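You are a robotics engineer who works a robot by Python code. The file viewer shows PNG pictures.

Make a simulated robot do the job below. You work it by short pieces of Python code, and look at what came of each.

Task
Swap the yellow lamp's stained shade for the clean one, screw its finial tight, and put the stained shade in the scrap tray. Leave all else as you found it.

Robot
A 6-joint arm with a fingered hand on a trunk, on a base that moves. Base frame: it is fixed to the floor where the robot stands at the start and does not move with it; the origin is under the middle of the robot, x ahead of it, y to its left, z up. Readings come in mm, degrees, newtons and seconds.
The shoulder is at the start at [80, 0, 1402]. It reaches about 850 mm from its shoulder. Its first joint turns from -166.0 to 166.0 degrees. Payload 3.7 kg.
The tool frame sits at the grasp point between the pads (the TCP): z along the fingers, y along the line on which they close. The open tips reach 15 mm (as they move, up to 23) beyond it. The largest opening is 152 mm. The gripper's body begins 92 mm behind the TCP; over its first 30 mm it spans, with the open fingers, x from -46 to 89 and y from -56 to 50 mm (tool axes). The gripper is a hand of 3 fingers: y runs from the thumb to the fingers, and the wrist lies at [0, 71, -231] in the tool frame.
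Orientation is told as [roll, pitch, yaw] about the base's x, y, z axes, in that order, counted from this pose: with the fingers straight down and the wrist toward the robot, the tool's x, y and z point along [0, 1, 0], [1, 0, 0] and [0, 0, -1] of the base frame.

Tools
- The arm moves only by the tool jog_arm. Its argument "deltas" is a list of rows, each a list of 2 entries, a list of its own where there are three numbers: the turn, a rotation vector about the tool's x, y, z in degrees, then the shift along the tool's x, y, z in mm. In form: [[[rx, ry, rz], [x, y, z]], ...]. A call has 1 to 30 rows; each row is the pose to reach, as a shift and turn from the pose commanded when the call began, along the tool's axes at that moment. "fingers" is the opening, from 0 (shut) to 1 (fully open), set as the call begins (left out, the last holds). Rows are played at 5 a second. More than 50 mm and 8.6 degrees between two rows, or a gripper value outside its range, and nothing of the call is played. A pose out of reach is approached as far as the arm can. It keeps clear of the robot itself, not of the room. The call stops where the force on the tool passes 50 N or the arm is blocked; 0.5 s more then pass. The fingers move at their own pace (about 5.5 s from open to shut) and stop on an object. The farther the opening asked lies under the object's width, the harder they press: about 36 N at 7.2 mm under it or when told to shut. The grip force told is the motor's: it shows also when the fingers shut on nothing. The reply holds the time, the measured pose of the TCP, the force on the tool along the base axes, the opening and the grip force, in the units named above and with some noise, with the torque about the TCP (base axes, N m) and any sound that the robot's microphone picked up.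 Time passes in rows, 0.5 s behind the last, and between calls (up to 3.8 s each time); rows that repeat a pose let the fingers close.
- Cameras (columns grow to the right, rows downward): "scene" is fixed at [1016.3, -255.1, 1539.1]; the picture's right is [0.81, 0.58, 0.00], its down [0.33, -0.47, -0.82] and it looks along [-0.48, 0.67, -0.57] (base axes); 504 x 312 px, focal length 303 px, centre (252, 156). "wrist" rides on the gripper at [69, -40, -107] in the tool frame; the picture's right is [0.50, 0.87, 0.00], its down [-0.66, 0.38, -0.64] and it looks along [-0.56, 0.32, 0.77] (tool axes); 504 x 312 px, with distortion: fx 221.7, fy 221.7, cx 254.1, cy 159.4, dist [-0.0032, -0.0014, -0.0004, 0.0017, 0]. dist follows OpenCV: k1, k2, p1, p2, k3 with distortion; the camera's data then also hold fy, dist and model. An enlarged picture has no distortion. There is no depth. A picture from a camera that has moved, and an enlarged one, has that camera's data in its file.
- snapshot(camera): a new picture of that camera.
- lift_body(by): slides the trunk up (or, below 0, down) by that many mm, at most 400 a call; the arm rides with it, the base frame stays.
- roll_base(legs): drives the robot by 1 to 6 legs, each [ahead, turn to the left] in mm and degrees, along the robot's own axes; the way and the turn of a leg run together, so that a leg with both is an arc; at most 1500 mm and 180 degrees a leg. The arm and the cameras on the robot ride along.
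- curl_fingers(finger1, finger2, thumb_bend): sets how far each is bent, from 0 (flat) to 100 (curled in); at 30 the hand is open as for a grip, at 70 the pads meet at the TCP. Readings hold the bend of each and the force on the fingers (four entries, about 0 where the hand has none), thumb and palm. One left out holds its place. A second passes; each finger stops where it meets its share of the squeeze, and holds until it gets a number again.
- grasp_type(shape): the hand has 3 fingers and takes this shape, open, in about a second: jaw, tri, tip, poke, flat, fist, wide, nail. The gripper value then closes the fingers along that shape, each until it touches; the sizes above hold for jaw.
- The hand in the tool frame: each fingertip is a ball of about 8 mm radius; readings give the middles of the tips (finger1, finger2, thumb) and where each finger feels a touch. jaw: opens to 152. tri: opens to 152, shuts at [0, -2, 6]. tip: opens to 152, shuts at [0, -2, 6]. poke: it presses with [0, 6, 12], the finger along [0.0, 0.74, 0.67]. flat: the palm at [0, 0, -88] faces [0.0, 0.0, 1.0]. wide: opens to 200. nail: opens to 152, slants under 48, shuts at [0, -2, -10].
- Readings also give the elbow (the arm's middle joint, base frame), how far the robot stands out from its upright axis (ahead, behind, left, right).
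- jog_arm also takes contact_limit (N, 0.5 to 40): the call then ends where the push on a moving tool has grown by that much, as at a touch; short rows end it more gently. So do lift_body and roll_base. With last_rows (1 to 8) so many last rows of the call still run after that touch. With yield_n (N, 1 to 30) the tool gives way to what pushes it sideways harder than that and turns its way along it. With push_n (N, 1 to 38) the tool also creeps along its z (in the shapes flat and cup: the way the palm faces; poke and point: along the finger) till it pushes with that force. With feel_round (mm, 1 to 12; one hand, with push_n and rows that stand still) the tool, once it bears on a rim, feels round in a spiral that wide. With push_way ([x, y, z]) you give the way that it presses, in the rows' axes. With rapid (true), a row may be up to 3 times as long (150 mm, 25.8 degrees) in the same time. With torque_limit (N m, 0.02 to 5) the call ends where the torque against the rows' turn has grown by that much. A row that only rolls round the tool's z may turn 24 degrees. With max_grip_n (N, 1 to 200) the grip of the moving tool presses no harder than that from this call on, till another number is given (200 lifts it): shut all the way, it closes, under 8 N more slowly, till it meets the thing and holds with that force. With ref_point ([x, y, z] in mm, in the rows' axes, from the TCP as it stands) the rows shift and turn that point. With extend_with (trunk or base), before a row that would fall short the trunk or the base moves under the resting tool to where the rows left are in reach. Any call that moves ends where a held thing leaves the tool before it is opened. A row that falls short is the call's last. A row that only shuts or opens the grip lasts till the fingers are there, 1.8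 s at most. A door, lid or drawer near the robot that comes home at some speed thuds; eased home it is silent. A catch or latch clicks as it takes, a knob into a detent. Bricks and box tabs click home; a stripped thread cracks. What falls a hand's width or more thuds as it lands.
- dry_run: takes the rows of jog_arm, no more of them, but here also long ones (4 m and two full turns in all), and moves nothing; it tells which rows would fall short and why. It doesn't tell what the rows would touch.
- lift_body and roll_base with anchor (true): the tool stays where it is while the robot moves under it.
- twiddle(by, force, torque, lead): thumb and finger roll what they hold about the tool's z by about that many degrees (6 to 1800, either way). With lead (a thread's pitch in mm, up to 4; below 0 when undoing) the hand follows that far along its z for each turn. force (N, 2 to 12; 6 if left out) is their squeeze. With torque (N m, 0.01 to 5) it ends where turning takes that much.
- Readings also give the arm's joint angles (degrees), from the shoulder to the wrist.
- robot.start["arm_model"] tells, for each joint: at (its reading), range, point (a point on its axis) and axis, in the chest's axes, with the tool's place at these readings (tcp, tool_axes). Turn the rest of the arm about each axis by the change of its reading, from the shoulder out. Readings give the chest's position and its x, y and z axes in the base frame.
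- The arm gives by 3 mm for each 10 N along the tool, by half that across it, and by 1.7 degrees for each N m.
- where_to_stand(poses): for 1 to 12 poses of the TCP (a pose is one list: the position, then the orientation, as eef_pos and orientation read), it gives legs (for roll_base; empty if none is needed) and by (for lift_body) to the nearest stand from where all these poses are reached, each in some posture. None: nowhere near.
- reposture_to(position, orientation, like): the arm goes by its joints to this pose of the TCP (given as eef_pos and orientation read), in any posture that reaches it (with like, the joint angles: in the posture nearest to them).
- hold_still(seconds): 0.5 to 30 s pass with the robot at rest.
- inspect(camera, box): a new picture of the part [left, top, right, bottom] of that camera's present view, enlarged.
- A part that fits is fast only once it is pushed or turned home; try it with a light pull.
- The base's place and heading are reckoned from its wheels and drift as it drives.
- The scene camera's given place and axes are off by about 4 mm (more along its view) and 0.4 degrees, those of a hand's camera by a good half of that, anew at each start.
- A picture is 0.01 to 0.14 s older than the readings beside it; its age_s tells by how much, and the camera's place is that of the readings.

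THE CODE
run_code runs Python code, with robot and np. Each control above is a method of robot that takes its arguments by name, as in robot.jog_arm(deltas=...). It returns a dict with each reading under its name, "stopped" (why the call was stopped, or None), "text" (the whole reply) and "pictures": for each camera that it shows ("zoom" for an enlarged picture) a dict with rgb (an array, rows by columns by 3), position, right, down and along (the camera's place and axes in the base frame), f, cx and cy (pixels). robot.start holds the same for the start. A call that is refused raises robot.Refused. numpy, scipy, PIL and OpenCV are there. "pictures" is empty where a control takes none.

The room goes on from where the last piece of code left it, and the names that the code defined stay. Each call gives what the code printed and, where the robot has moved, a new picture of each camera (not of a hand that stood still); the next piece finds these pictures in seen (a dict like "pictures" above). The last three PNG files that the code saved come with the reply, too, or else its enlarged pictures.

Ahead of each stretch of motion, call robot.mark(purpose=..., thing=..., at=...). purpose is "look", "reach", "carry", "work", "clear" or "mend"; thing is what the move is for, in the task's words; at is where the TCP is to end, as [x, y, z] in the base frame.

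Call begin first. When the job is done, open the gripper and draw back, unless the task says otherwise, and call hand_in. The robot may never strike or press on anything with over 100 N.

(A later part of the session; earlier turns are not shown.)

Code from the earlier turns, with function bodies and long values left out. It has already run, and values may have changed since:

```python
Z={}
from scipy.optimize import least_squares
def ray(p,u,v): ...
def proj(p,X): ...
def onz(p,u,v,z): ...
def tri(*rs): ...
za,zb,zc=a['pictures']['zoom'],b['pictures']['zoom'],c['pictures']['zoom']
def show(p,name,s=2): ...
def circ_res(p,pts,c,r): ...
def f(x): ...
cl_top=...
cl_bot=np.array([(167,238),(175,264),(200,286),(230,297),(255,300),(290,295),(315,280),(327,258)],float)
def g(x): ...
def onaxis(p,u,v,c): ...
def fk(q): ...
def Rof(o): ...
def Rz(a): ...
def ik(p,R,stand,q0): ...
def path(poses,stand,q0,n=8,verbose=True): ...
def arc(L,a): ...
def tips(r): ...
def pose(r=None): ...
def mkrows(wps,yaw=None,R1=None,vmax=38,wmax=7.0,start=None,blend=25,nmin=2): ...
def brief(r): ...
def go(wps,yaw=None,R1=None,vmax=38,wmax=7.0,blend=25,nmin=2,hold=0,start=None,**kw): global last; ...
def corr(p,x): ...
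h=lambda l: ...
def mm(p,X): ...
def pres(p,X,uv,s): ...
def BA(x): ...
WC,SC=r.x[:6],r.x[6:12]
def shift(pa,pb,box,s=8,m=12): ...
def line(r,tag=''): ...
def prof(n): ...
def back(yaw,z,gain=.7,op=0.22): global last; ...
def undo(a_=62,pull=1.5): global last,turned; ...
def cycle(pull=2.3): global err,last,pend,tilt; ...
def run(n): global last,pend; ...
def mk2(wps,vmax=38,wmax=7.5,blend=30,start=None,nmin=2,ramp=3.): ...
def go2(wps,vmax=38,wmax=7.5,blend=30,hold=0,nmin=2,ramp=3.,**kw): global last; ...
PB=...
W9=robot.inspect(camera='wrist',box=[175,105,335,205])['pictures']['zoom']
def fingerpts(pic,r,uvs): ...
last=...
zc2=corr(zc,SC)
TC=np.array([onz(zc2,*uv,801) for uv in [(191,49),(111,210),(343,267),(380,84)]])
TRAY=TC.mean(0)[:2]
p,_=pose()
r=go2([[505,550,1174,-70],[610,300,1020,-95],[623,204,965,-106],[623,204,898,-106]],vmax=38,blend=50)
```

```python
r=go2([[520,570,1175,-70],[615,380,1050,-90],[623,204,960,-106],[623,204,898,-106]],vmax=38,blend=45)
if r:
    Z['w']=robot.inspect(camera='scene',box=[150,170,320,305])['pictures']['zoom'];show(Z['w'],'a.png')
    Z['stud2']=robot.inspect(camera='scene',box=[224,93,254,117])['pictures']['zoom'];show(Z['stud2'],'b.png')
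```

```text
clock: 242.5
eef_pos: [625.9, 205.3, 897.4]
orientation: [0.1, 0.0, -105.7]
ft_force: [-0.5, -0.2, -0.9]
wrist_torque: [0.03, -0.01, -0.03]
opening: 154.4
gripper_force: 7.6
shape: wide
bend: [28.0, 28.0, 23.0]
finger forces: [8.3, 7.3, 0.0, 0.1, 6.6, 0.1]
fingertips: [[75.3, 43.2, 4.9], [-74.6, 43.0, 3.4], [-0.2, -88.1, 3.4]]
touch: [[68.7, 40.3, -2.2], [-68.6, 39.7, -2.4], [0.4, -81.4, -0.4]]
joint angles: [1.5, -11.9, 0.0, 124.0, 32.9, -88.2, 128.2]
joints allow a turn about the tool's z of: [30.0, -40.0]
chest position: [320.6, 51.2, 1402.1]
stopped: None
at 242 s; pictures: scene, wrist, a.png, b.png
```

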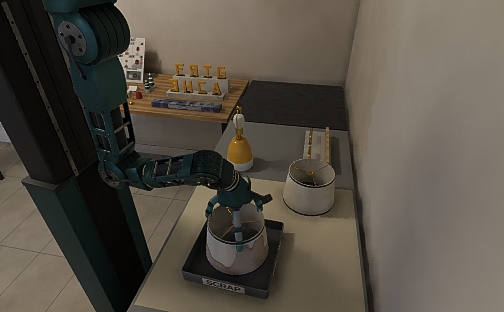

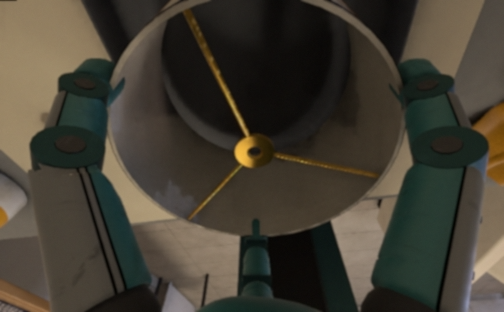

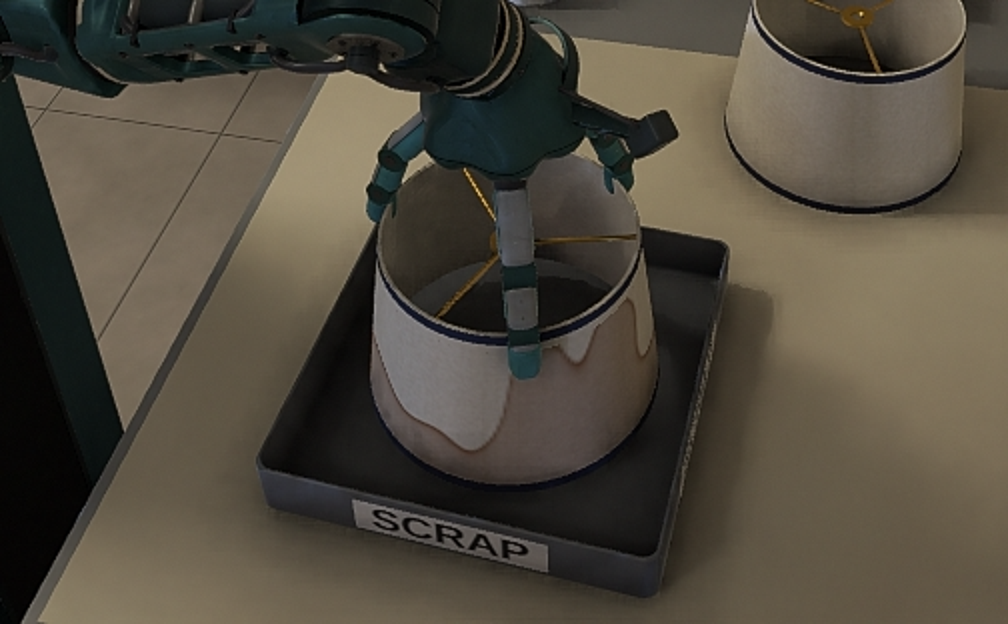

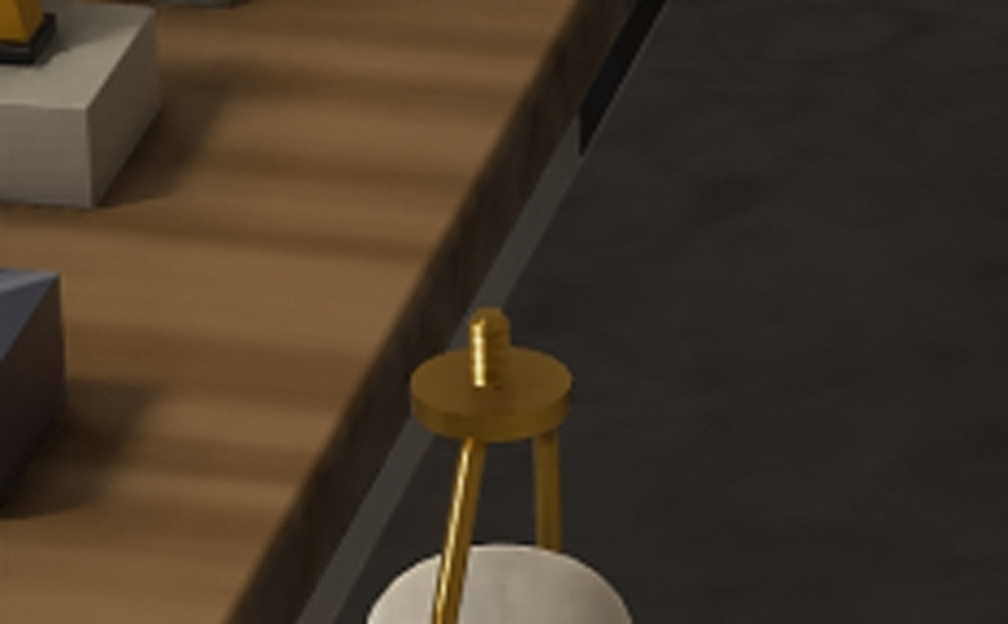

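```python
zs=[4,8,12]+list(np.arange(14,29,2))
last=robot.jog_arm(deltas=[[[0,0,0],[0,0,float(z)]] for z in zs],contact_limit=3);brief(last)
# refine the clean shade's place with the calibrated scene camera
def g(x):
    cx,cy,zt,rt,rb=x
    return np.concatenate([circ_res(corr(Z['cl'],SC),cl_top,(cx,cy,zt),rt)/2,circ_res(corr(zb,SC),cl_bot,(cx,cy,760),rb)])
r=least_squares(g,[688,557,885,79,94]);print(r.x)
print(onz(corr(Z['cl'],SC),256,173,876.5), 'park check',onz(corr(Z['pk3'],SC),257,152.5,790.5))
```

```text
clock: 244.5
eef_pos: [627.8, 206.4, 880.1]
orientation: [0.2, 0.2, -105.6]
ft_force: [1.3, -0.7, 0.3]
wrist_torque: [0.11, 0.03, 0.02]
opening: 157.3
gripper_force: 7.7
shape: wide
bend: [28.0, 28.0, 23.0]
finger forces: [8.2, 6.3, 0.0, 0.0, 6.3, 0.1]
fingertips: [[75.3, 43.2, 4.9], [-74.6, 43.0, 3.4], [-0.2, -88.1, 3.4]]
touch: [[68.3, 41.0, -2.3], [-68.9, 39.8, -2.0], [0.2, -81.1, -0.6]]
joint angles: [1.6, -12.4, 0.0, 120.9, 33.3, -85.2, 126.0]
joints allow a turn about the tool's z of: [40.0, -40.0]
chest position: [320.5, 51.0, 1402.1]
stopped in row 8: the force on the tool changed by as much as was asked; the commanded pose now lies on the row's line, as far along as the tool got
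stopped: stopped in row 8: the force on the tool changed by as much as was asked; the commanded pose now lies on the row's line, as far along as the tool got
[687.12 558.82 884.64  79.84  95.34]
[687.01 559.11 876.5 ] park check [488.96 432.11 790.5 ]
at 244 s; pictures: scene, wrist
```

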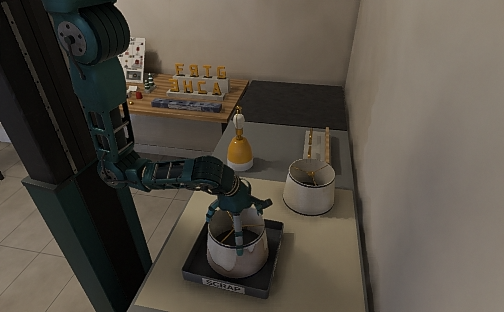

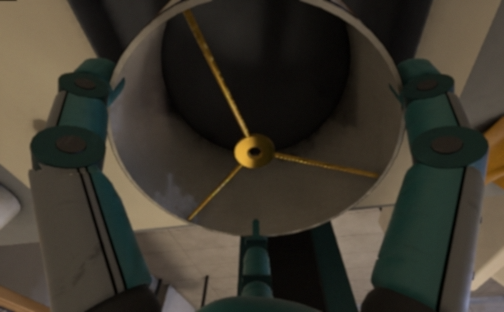

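```python
p,_=pose()
robot.mark(purpose='clear',thing='stained shade',at=[round(p[0]),round(p[1]),880])
last=robot.jog_arm(deltas=[[[0,0,0],[0,0,0]]],fingers=0.93);line(last)
robot.mark(purpose='reach',thing='clean shade',at=[687,558,876])
r=go2([[p[0],p[1],950,-105],[687.2,558,945,-83],[687.2,558,915,-83]],blend=40)
if r:
    W13=robot.inspect(camera='wrist',box=[205,90,305,152])['pictures']['zoom'];H13=last;show(W13,'a.png')
    Z['w']=robot.inspect(camera='scene',box=[255,125,365,220])['pictures']['zoom'];show(Z['w'],'b.png')
```

```text
t 246.0 [627.4, 206.8, 879.9] [0.3, 0.1, -105.6] F [0.22, -0.38, 0.26] T [0.0, -0.01, -0.02] op 185.8 ff [0.1, 0.1, 0.0, 0.0, 0.0, 0.1] ctr [627.8 207.  885. ] None 
clock: 249.3
eef_pos: [685.0, 557.4, 915.9]
orientation: [-0.3, 0.2, -83.0]
ft_force: [0.5, -0.4, 0.0]
wrist_torque: [-0.03, 0.01, -0.03]
opening: 185.9
gripper_force: 0.0
shape: wide
bend: [16.0, 16.0, 11.0]
finger forces: [0.0, 0.0, 0.0, 0.1, 0.1, 0.1]
fingertips: [[88.6, 50.7, -5.5], [-87.0, 50.9, -4.6], [-0.3, -101.8, -4.8]]
joint angles: [-36.0, 39.5, 0.0, 55.1, 28.9, -65.9, 131.9]
joints allow a turn about the tool's z of: [30.0, -40.0]
chest position: [320.5, 51.1, 1402.1]
stopped: None
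at 249 s; pictures: scene, wrist, a.png, b.png
```

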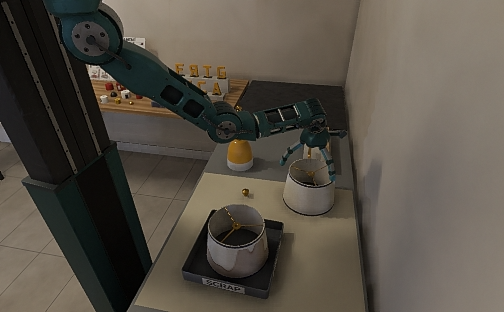

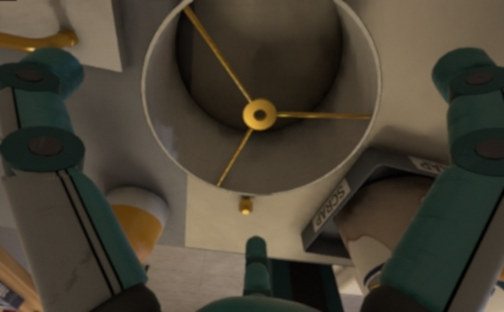

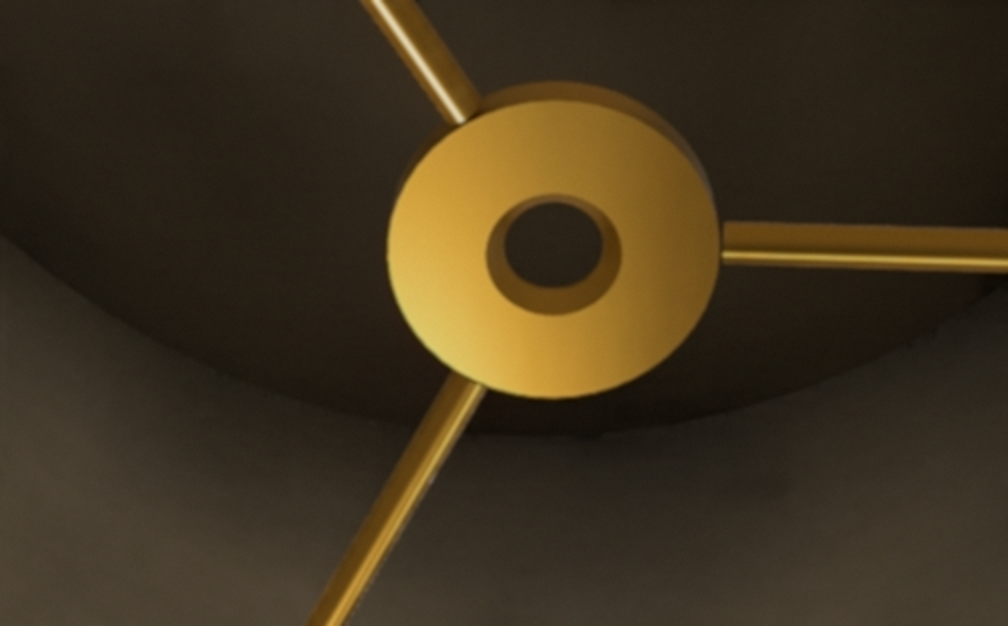

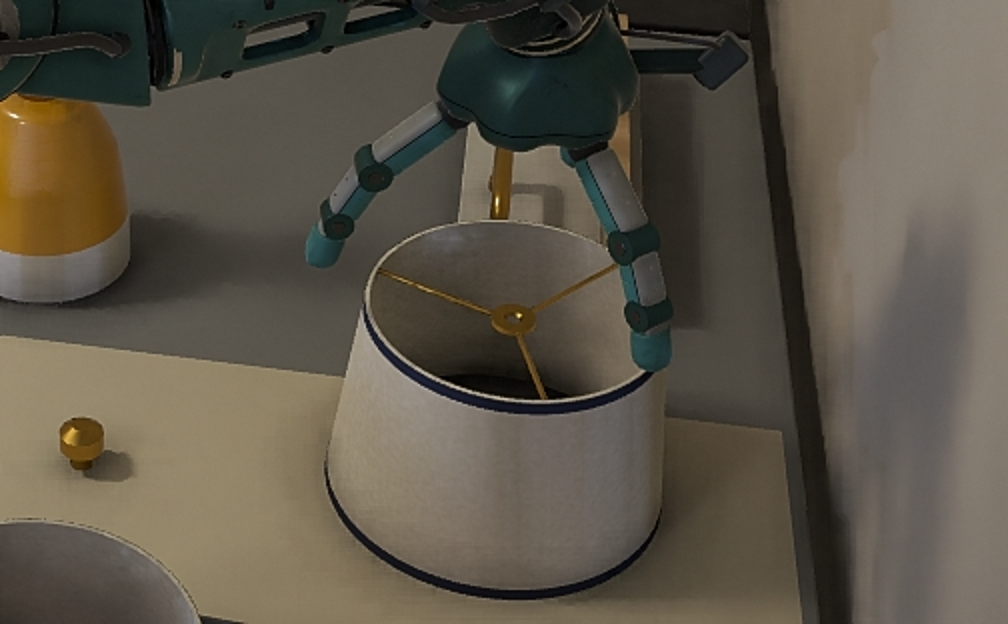

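```python
X,e=tri(ray(corr(W13,WC),277,127.5),ray(corr(Z['cl'],SC),256,173));X2=onz(corr(W13,WC),277,127.5,876.8);print(X,e,X2,333/2*mm(corr(W13,WC),X2))
r=go2([[X2[0],X2[1],875.5,-83]],vmax=15,fingers=0.88)
if r and not r['stopped']:
    p,R=pose();d=R.T@(np.r_[X2[:2],875.5]-p)*0.8
    last=robot.jog_arm(deltas=[[[0,0,0],d.tolist()]]*3,fingers=0,max_grip_n=8);brief(last)
    W14=robot.inspect(camera='wrist',box=[205,120,305,182])['pictures']['zoom'];H14=last;show(W14,'a.png')
    Z['w']=robot.inspect(camera='scene',box=[255,125,365,220])['pictures']['zoom'];show(Z['w'],'b.png')
```

```text
[688.52 556.83 878.12] [0.7, 0.7] [688.67 556.48 876.8 ] 24.129803577868387
clock: 250.6
eef_pos: [690.0, 554.8, 876.9]
orientation: [0.4, -0.2, -83.1]
ft_force: [-0.9, 0.2, -0.6]
wrist_torque: [-0.02, 0.01, 0.0]
opening: 175.7
gripper_force: 0.2
shape: wide
bend: [23.0, 22.0, 17.0]
finger forces: [0.1, 0.0, 0.0, 0.0, 0.1, 0.0]
fingertips: [[81.4, 46.9, 0.2], [-81.8, 47.1, 0.6], [-0.4, -96.0, -1.0]]
joint angles: [-35.8, 41.6, 0.0, 42.4, 31.3, -56.8, 125.5]
joints allow a turn about the tool's z of: [30.0, -20.0]
chest position: [320.5, 51.5, 1402.1]
stopped: None
clock: 251.7
eef_pos: [689.5, 556.7, 875.3]
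orientation: [0.4, -0.2, -83.1]
ft_force: [-0.4, -0.5, 0.3]
mean force: [-0.38, -0.48, 0.1]
wrist_torque: [0.0, -0.02, -0.01]
opening: 158.0
gripper_force: 7.4
shape: wide
bend: [26.0, 26.0, 24.0]
finger forces: [1.0, 1.4, 0.1, 0.0, 0.4, 0.0]
fingertips: [[77.0, 43.7, 3.6], [-77.0, 44.4, 4.5], [0.7, -88.4, 4.1]]
touch: [[68.0, 40.0, -8.0], [-67.8, 40.9, -5.7], -]
joint angles: [-35.9, 41.8, 0.0, 41.8, 31.4, -56.4, 125.4]
joints allow a turn about the tool's z of: [30.0, -20.0]
chest position: [320.4, 51.2, 1402.1]
stopped: None
at 252 s; pictures: scene, wrist, a.png, b.png
```

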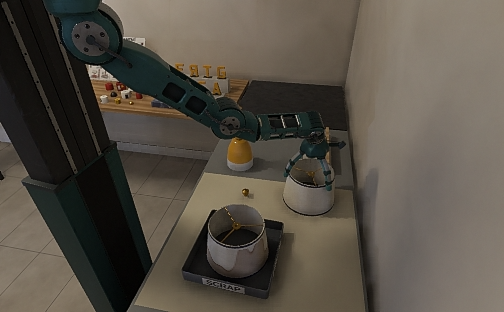

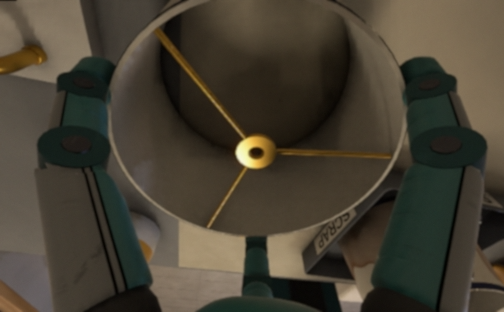

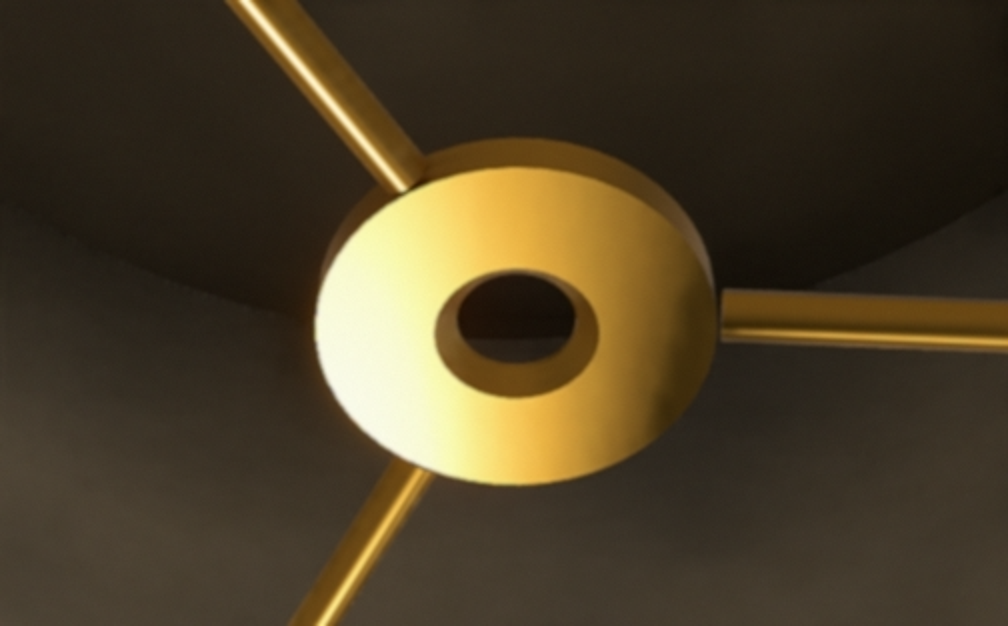

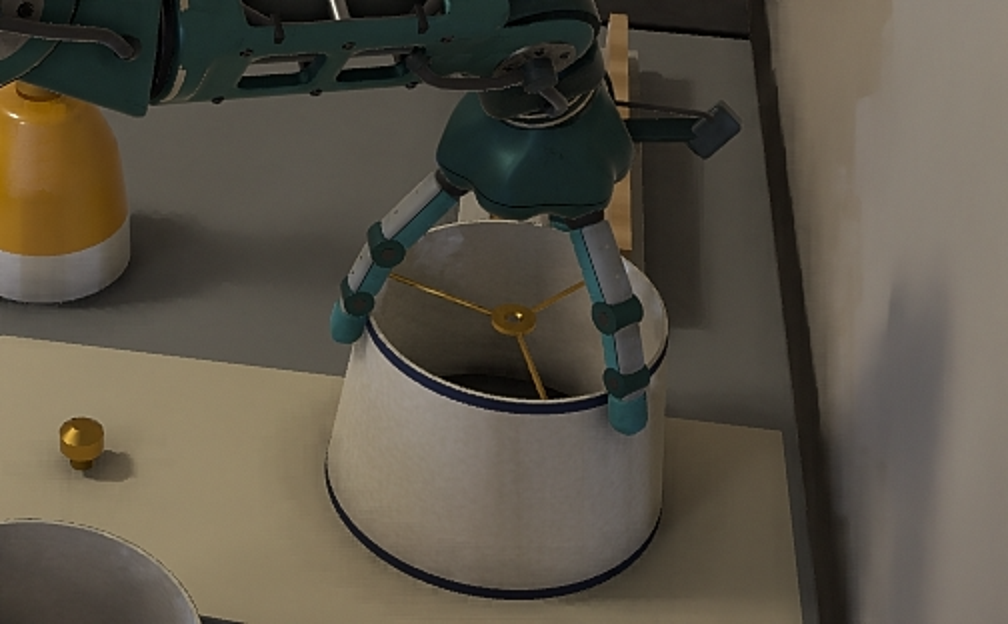

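```python
last=robot.hold_still(seconds=0.5);line(last)
if min(np.array(last['finger forces'])[[0,1,4]])>4:
    robot.mark(purpose='carry',thing='clean shade',at=[350,579,1032])
    p,_=pose()
    r=go2([[p[0],p[1],990,-82],[530,570,1178,-70],[349.9,579.3,1178,-55]],blend=45,ramp=4.)
    if r:
        W15=robot.inspect(camera='wrist',box=[145,40,365,177])['pictures']['zoom'];H15=last;show(W15,'a.png')
        Z['w']=robot.inspect(camera='scene',box=[170,40,310,175])['pictures']['zoom'];show(Z['w'],'b.png')
```

```text
t 252.2 [689.7, 556.7, 875.6] [0.4, -0.2, -83.1] F [-0.18, -0.55, 0.81] T [0.09, 0.03, 0.01] op 157.4 ff [8.9, 8.7, 0.0, 0.0, 5.8, 0.0] ctr [689.7 557.3 871.5] None 
clock: 256.2
eef_pos: [350.7, 578.0, 1179.2]
orientation: [-0.3, 0.3, -55.0]
ft_force: [0.3, -0.2, -1.3]
wrist_torque: [0.03, -0.02, 0.02]
opening: 156.7
gripper_force: 8.1
shape: wide
bend: [28.0, 28.0, 26.0]
finger forces: [8.8, 8.5, 0.0, 0.0, 6.0, 0.0]
fingertips: [[74.7, 43.2, 5.1], [-75.8, 44.0, 3.3], [0.1, -88.4, 3.8]]
touch: [[68.4, 39.7, -2.2], [-69.1, 41.2, -2.9], [-0.1, -80.1, -2.8]]
joint angles: [-72.3, 48.7, 0.0, 100.4, 23.8, -112.3, 161.8]
joints allow a turn about the tool's z of: [10.0, -10.0]
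chest position: [320.4, 51.6, 1402.1]
stopped: None
at 256 s; pictures: scene, wrist, a.png, b.png
```

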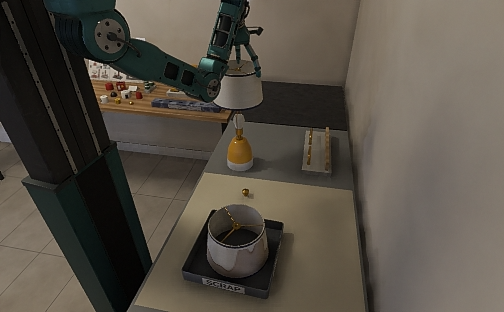

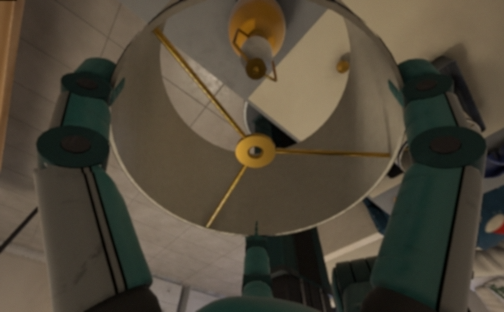

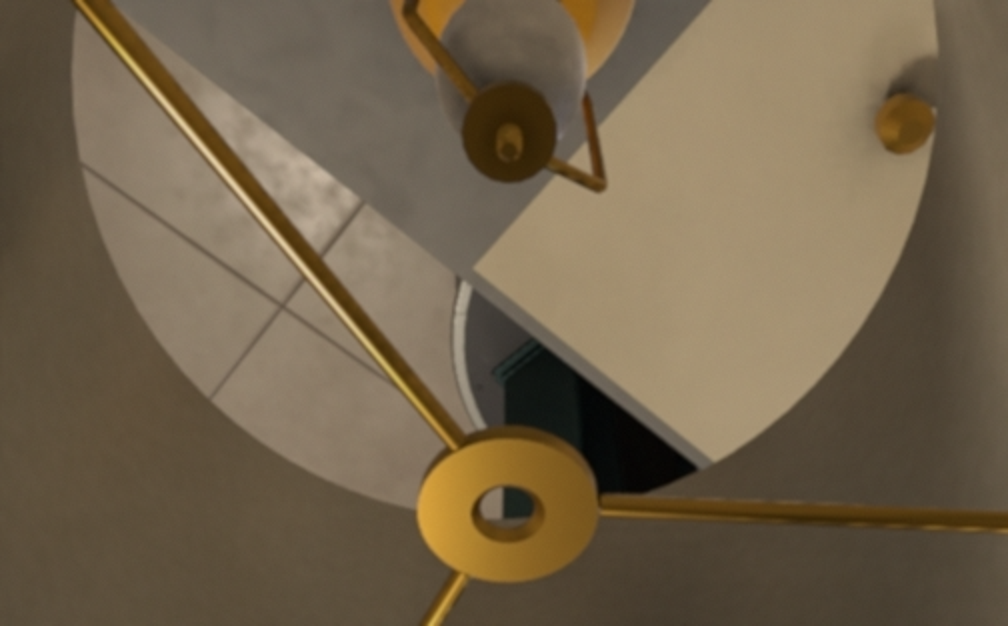

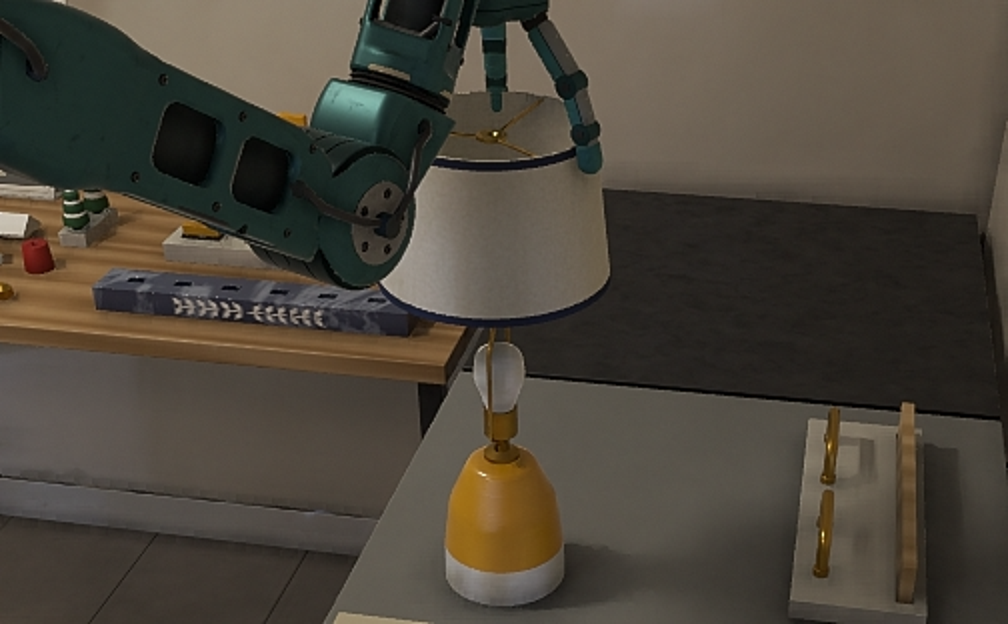

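```python
r=go2([[350.2,579.2,1049,-55]],vmax=26,ramp=4.,hold=1)
def look2():
    global WA,SA
    WA=robot.inspect(camera='wrist',box=[205,110,305,172])['pictures']['zoom'];show(WA,'a.png')
    SA=robot.inspect(camera='scene',box=[224,93,254,117])['pictures']['zoom'];show(SA,'b.png')
look2()
```

```text
clock: 258.7
eef_pos: [349.3, 581.0, 1048.5]
orientation: [0.2, -0.2, -55.0]
ft_force: [-0.2, 0.4, -1.9]
wrist_torque: [-0.02, 0.0, -0.01]
opening: 156.7
gripper_force: 8.0
shape: wide
bend: [28.0, 28.0, 24.0]
finger forces: [8.9, 8.6, 0.1, 0.0, 6.4, 0.1]
fingertips: [[74.7, 43.2, 5.1], [-75.8, 44.0, 3.3], [0.1, -88.4, 3.8]]
touch: [[68.3, 40.4, -2.7], [-68.5, 40.8, -3.1], [-0.1, -81.6, -1.3]]
joint angles: [-72.8, 34.6, 0.0, 94.5, 21.1, -94.2, 153.9]
joints allow a turn about the tool's z of: [20.0, -50.0]
chest position: [320.6, 51.6, 1402.1]
stopped: None
at 259 s; pictures: scene, wrist, a.png, b.png
```

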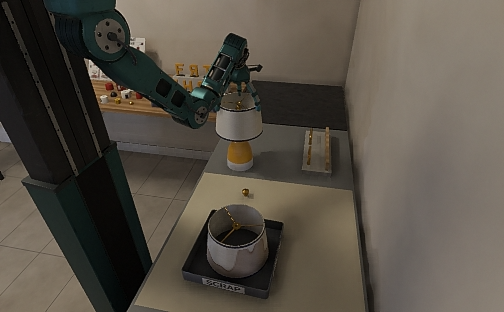

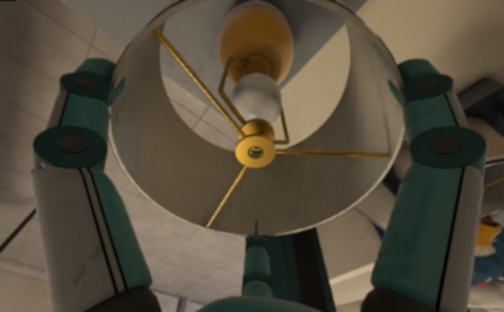

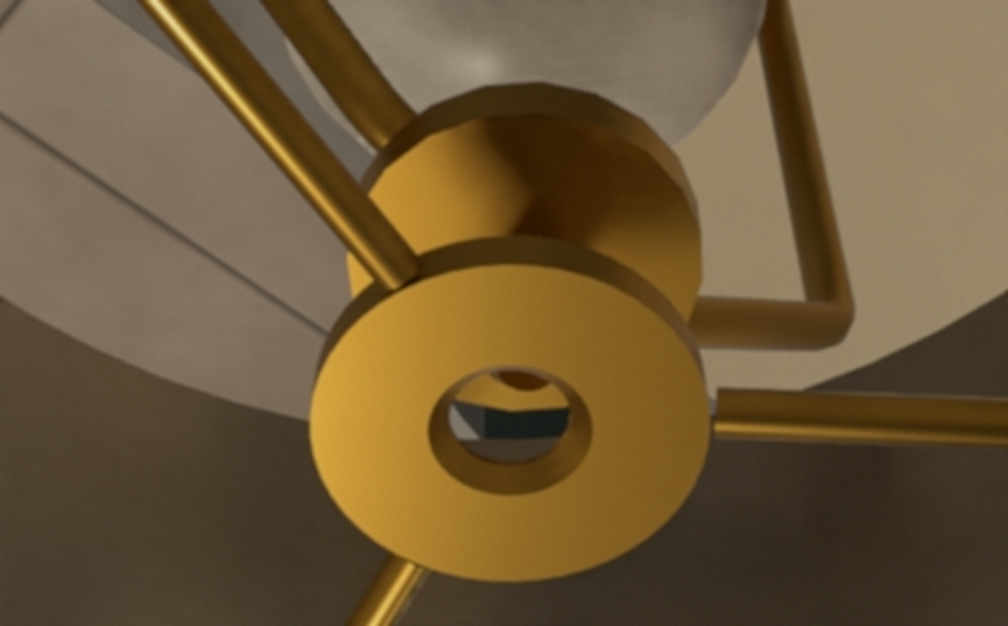

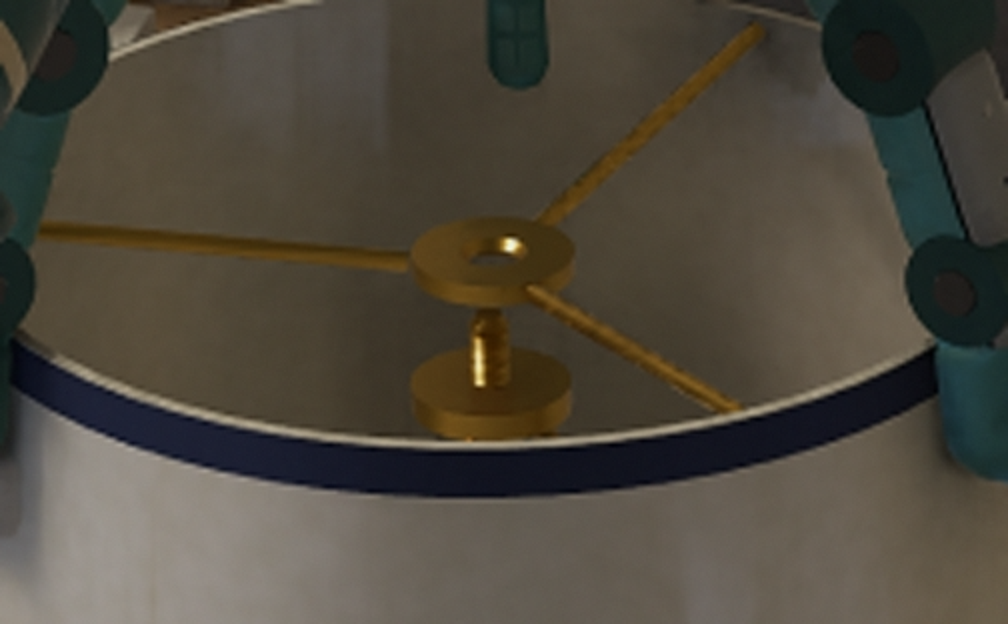

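```python
wa,sa=corr(WA,WC),corr(SA,SC)
hub,e1=tri(ray(wa,255,215),ray(sa,246.7,126))
sad,e2=tri(ray(wa,262.2,133.3),ray(sa,245.5,190.5))
print(hub,e1,sad,e2,sad-hub)
print('saddle by edges',(onz(wa,262,56.5,1030.2)+onz(wa,262,205,1030.2))/2,'hub by edges',(onz(wa,255,132.5,hub[2])+onz(wa,255,291,hub[2]))/2)
print('stud far edge',onz(wa,261,195,1040.3))
```

```text
[ 349.15  581.63 1049.13] [0.3, 0.3] [ 349.54  579.61 1029.38] [0.2, 0.2] [  0.39  -2.03 -19.75]
saddle by edges [ 349.88  580.11 1030.2 ] hub by edges [ 349.36  581.66 1049.13]
stud far edge [ 348.65  578.08 1040.3 ]
at 259 s; pictures: none, as the robot has not moved
```

```python
def rel(ds,**kw):
    global last
    p,R=pose();last=robot.jog_arm(deltas=[[[0,0,0],(R.T@np.array(d,float)).tolist()] for d in ds],**kw);line(last);return last
rel([[0.45,-1.8,-2],[0.45,-1.8,-4.5]]);look2()
```

```text
t 259.6 [351.3, 579.6, 1044.1] [0.2, -0.3, -55.0] F [0.3, -0.3, -1.4] T [-0.01, -0.01, 0.01] op 156.6 ff [8.9, 8.6, 0.0, 0.1, 6.5, 0.2] ctr [ 351.2  579.4 1040. ] None
at 260 s; pictures: scene, wrist, a.png, b.png
```

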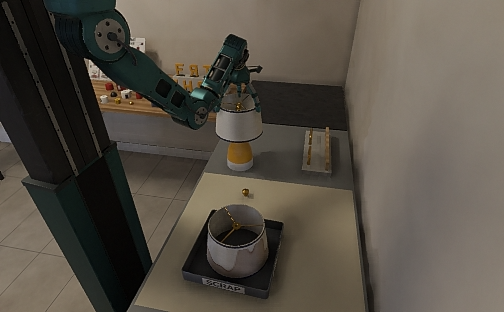

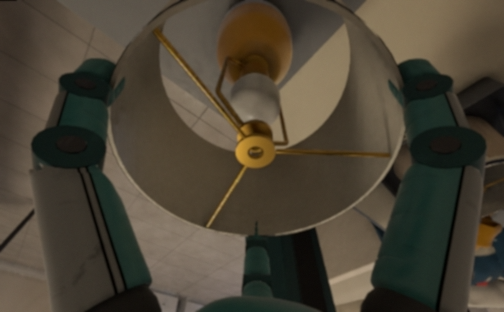

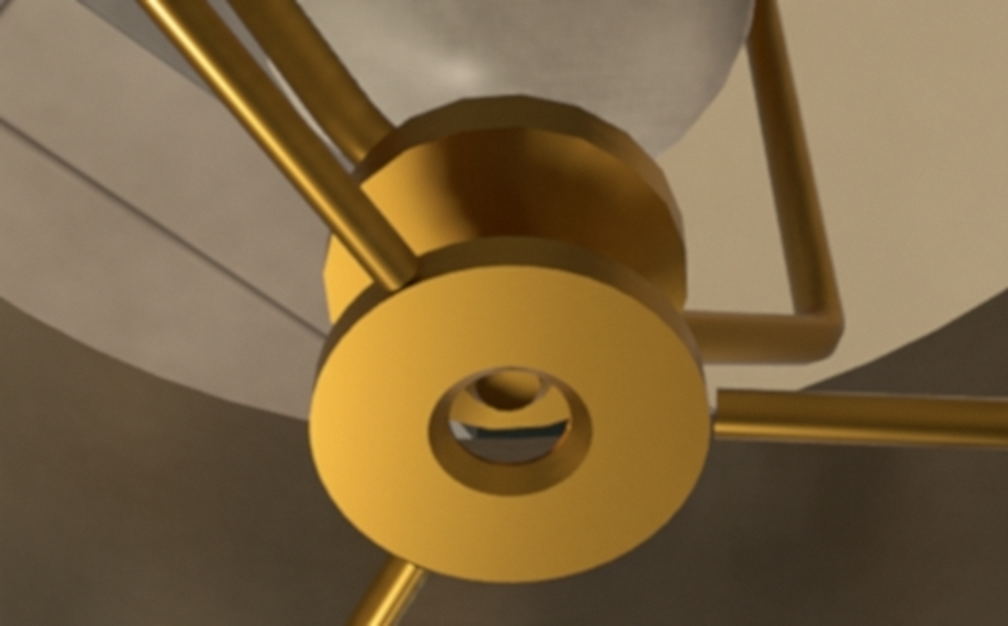

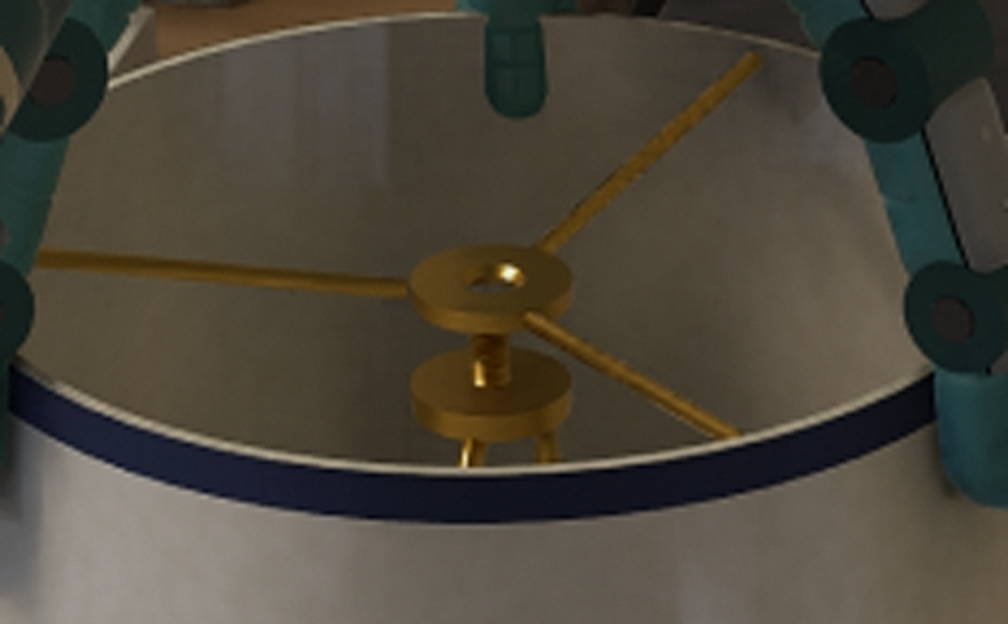

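```python
rel([[-0.2,-0.15,-z] for z in np.arange(1.5,16,1.5)],contact_limit=3.5);look2()
```

```text
t 262.5 [351.7, 579.0, 1031.2] [0.2, -0.3, -55.0] F [0.4, 0.7, 0.4] T [-0.02, 0.01, 0.03] op 156.0 ff [8.1, 7.9, 0.0, 0.0, 6.4, 0.1] ctr [ 351.  579. 1027.] stopped in row 10: the force on the tool changed by as much as was asked; the commanded pose now lies on the row's line, as far along as the tool got
at 263 s; pictures: scene, wrist, a.png, b.png
```

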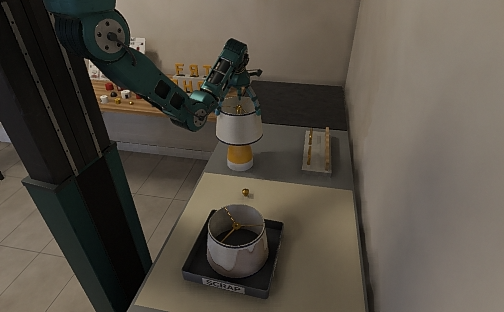

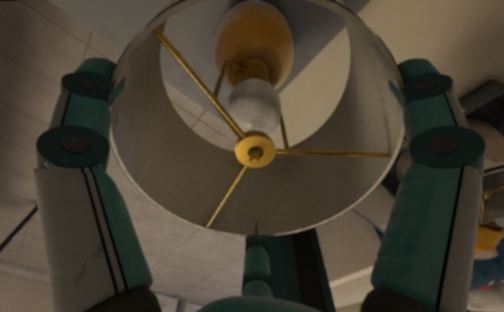

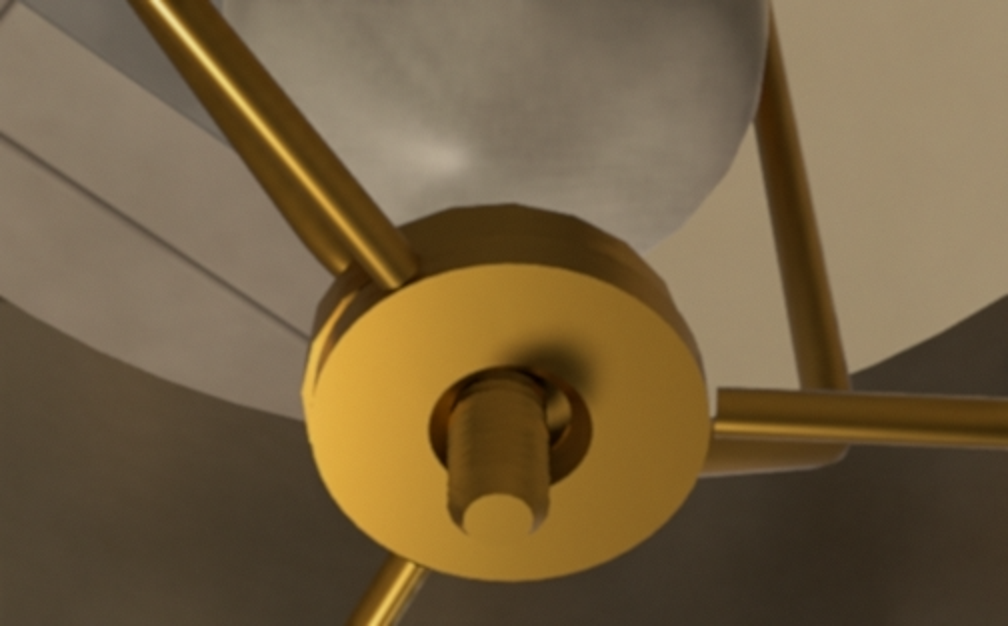

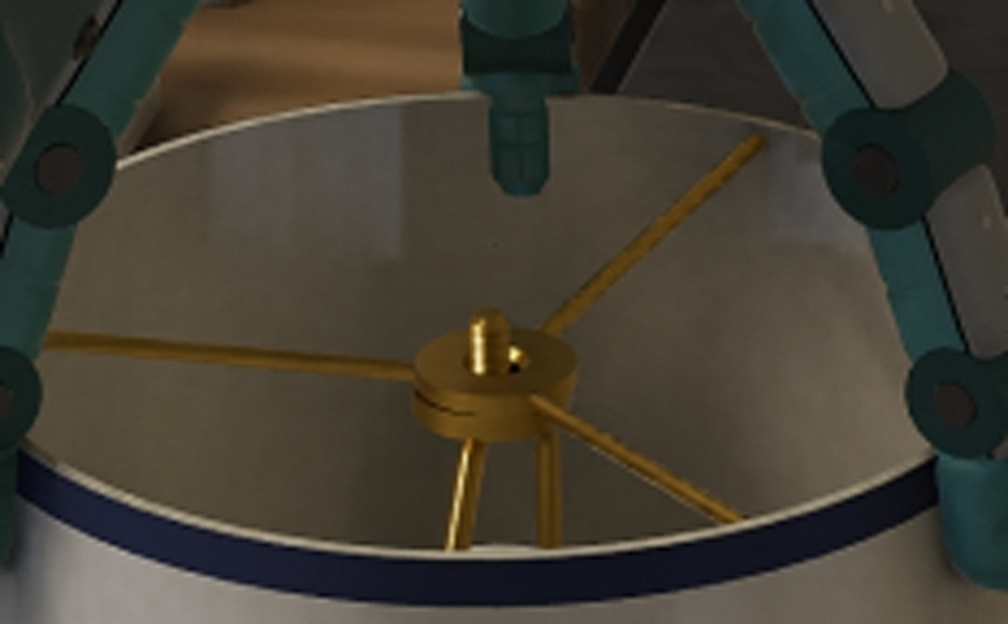

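```python
robot.mark(purpose='clear',thing='clean shade',at=[351,579,1085])
last=robot.jog_arm(deltas=[[[0,0,0],[0,0,0]]]+[[[0,0,0],[0,0,-54*float(u)]] for u in prof(4)],fingers=0.92);line(last)
last=robot.grasp_type(shape='tip')
robot.mark(purpose='reach',thing='finial',at=[489,431,785])
r=go2([[489,430.8,1080,-64],[489,430.8,812,-62]],blend=45,ramp=4.,fingers=0.3)
if r:
    W16=robot.inspect(camera='wrist',box=[175,85,335,185])['pictures']['zoom'];H16=last;show(W16,'a.png')
    SA=robot.inspect(camera='scene',box=[205,92,275,175])['pictures']['zoom'];show(SA,'b.png')
```

```text
t 265.2 [350.9, 578.7, 1085.7] [0.3, -0.2, -55.0] F [0.4, 0.8, 0.7] T [0.01, 0.02, 0.0] op 184.9 ff [0.1, 0.1, 0.0, 0.0, 0.0, 0.0] ctr [ 351.   578.4 1089.9] None 
clock: 269.5
eef_pos: [489.0, 430.1, 809.9]
orientation: [-0.4, 0.1, -61.9]
ft_force: [-0.1, 0.4, 0.2]
wrist_torque: [0.04, -0.02, -0.03]
opening: 44.1
gripper_force: 0.0
shape: tip
bend: [58.0, 59.0, 59.0]
finger forces: [0.1, 0.0, 0.1, 0.0, 0.1, 0.0]
fingertips: [[25.9, 14.8, 6.2], [-26.4, 15.0, 5.9], [-0.3, -31.4, 5.9]]
joint angles: [-48.4, 3.5, 0.0, 89.0, 33.1, -68.9, 122.7]
joints allow a turn about the tool's z of: [30.0, -90.0]
chest position: [320.6, 51.4, 1402.1]
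stopped: None
at 270 s; pictures: scene, wrist, a.png, b.png
```

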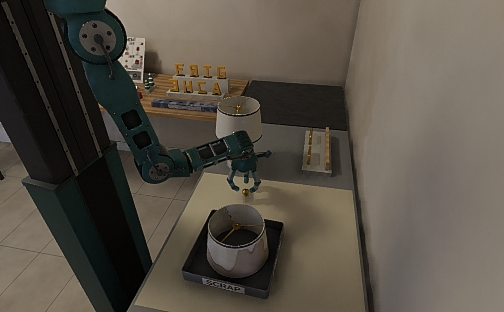

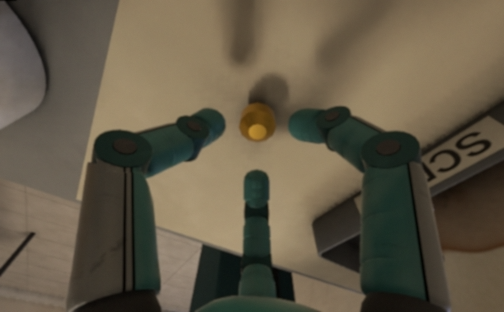

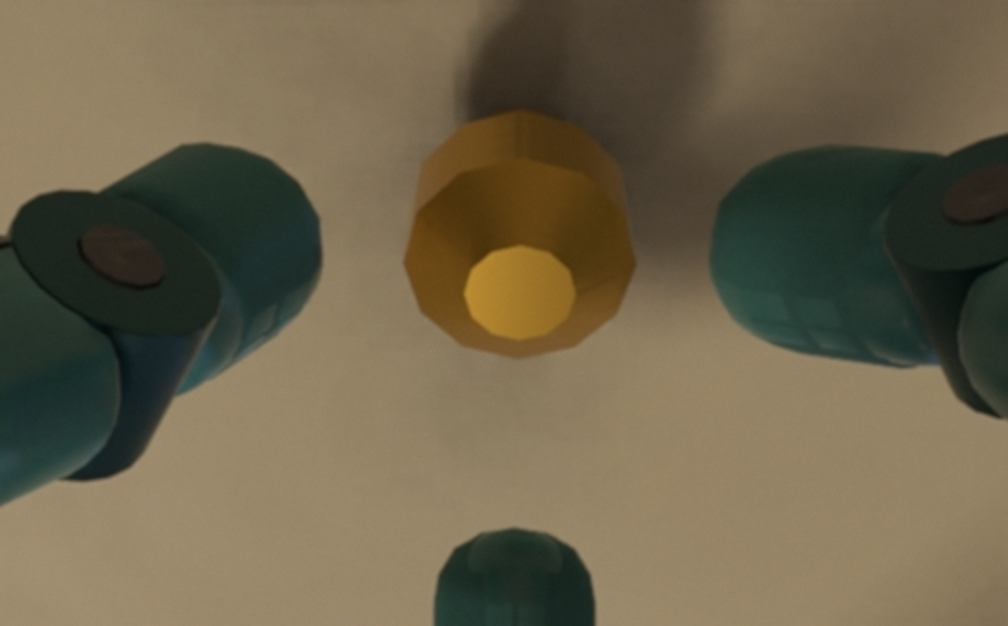

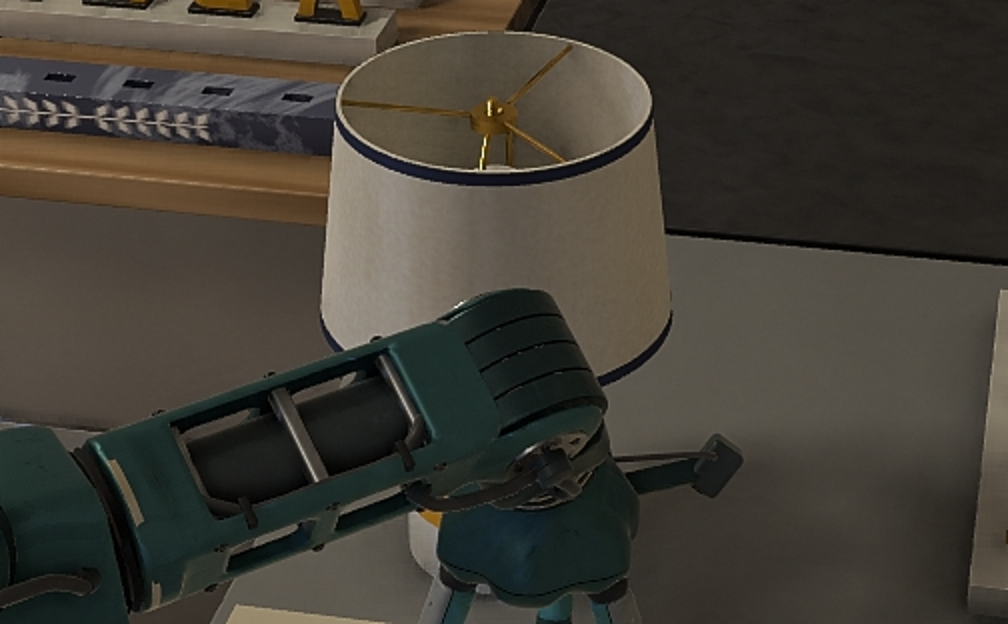

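```python
F1=onz(corr(W16,WC),260,146.3,790.5);F0=onz(corr(W9,WC),261.5,170,790.5);print(F1,F0)
r=go2([[F1[0]-0.3,F1[1],785.2,-62]],vmax=10,fingers=0.23)
p,R=pose();d=R.T@(np.r_[F1[0]-.3,F1[1],784.8]-p)*0.7
last=robot.jog_arm(deltas=[[[0,0,0],d.tolist()]]*3,fingers=0,max_grip_n=9);line(last)
W17=robot.inspect(camera='wrist',box=[175,105,335,205])['pictures']['zoom'];H17=last;show(W17,'a.png')
Z['pk4']=robot.inspect(camera='scene',box=PB)['pictures']['zoom'];show(Z['pk4'],'b.png')
```

```text
[490.24 430.22 790.5 ] [490.64 432.12 790.5 ]
clock: 270.8
eef_pos: [488.0, 428.7, 784.8]
orientation: [0.0, 0.2, -61.9]
ft_force: [0.1, -0.1, 0.3]
wrist_torque: [0.01, 0.03, -0.01]
opening: 33.4
gripper_force: 0.0
shape: tip
bend: [61.0, 61.0, 61.0]
finger forces: [0.0, 0.0, 0.0, 0.0, 0.1, 0.0]
fingertips: [[21.9, 13.0, 5.6], [-21.9, 13.0, 6.5], [-0.3, -26.5, 5.8]]
joint angles: [-48.8, 3.8, 0.0, 83.2, 34.1, -63.7, 119.5]
joints allow a turn about the tool's z of: [30.0, -310.0]
chest position: [320.5, 51.3, 1402.1]
stopped: None
 t 271.9 [490.0, 431.4, 785.1] [0.0, 0.2, -61.9] F [-0.27, 0.03, 0.62] T [-0.04, 0.02, -0.03] op 19.9 ff [6.2, 5.4, 0.1, 0.0, 6.6, 0.0] ctr [490.3 431.9 779.3] None
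at 272 s; pictures: scene, wrist, a.png, b.png
```

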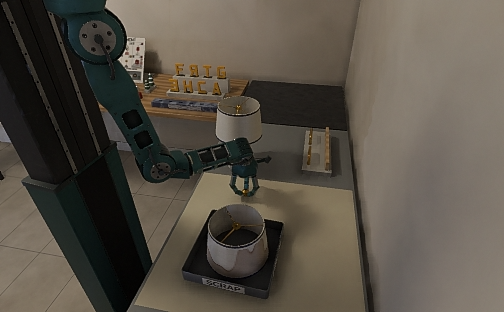

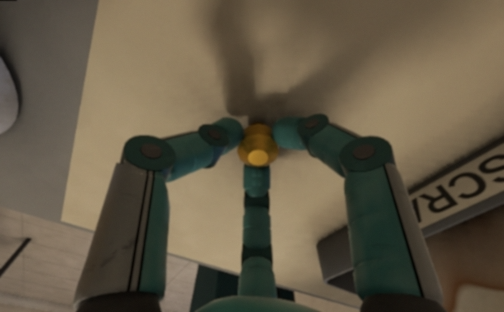

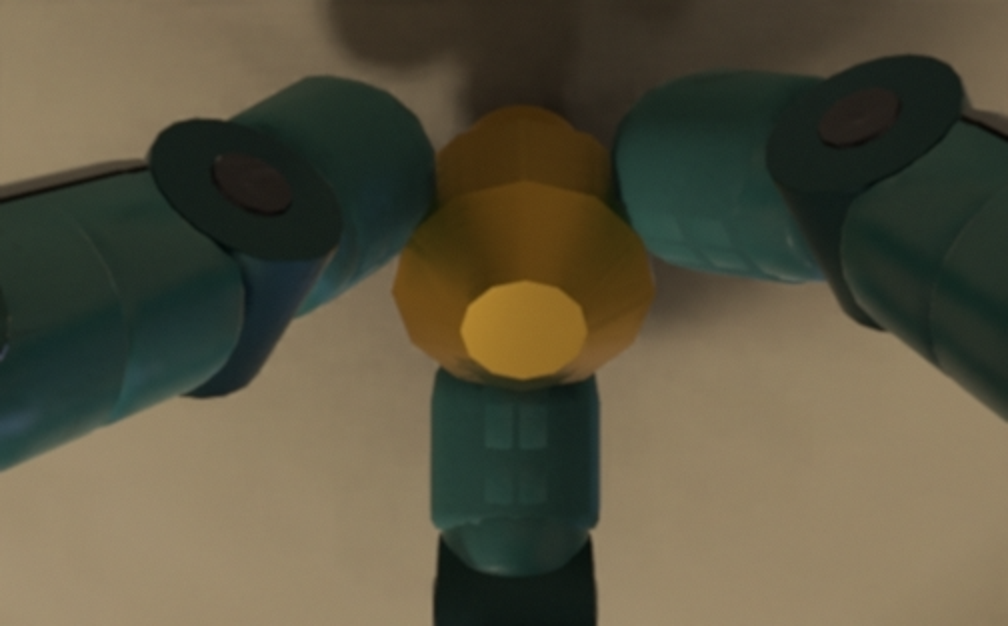

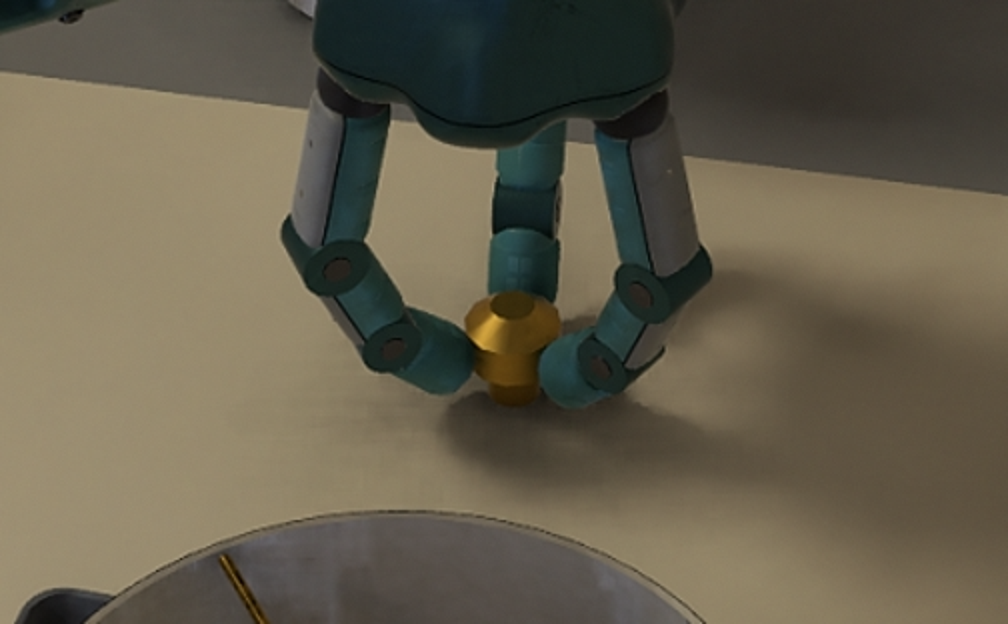

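```python
robot.mark(purpose='carry',thing='finial',at=[350,580,1062])
r=go2([[490,431,1082,-65],[362,566,1090,-42],[349.8,579.7,1080,-25],[349.8,579.7,1070,-10]],blend=40,ramp=4.,hold=1)
def look3():
    global WA,SA
    WA=robot.inspect(camera='wrist',box=[200,100,310,168])['pictures']['zoom'];show(WA,'a.png')
    SA=robot.inspect(camera='scene',box=[224,91,254,115])['pictures']['zoom'];show(SA,'b.png')
if r: look3()
```

```text
NOT RUN would fall short: row 10 (row 10: joint 5 at its end (1 is at the shoulder); short by 11.0 mm and 1.0 degrees; another posture of the arm reaches the last pose; with extend_with the robot looks for a place from which the rows are in reach)
fingertips at the last pose, as now bent (base frame): [[362.0, 595.0, 1064.0], [355.0, 563.0, 1064.0], [332.0, 584.0, 1064.0]]
at 272 s; pictures: scene, wrist
```

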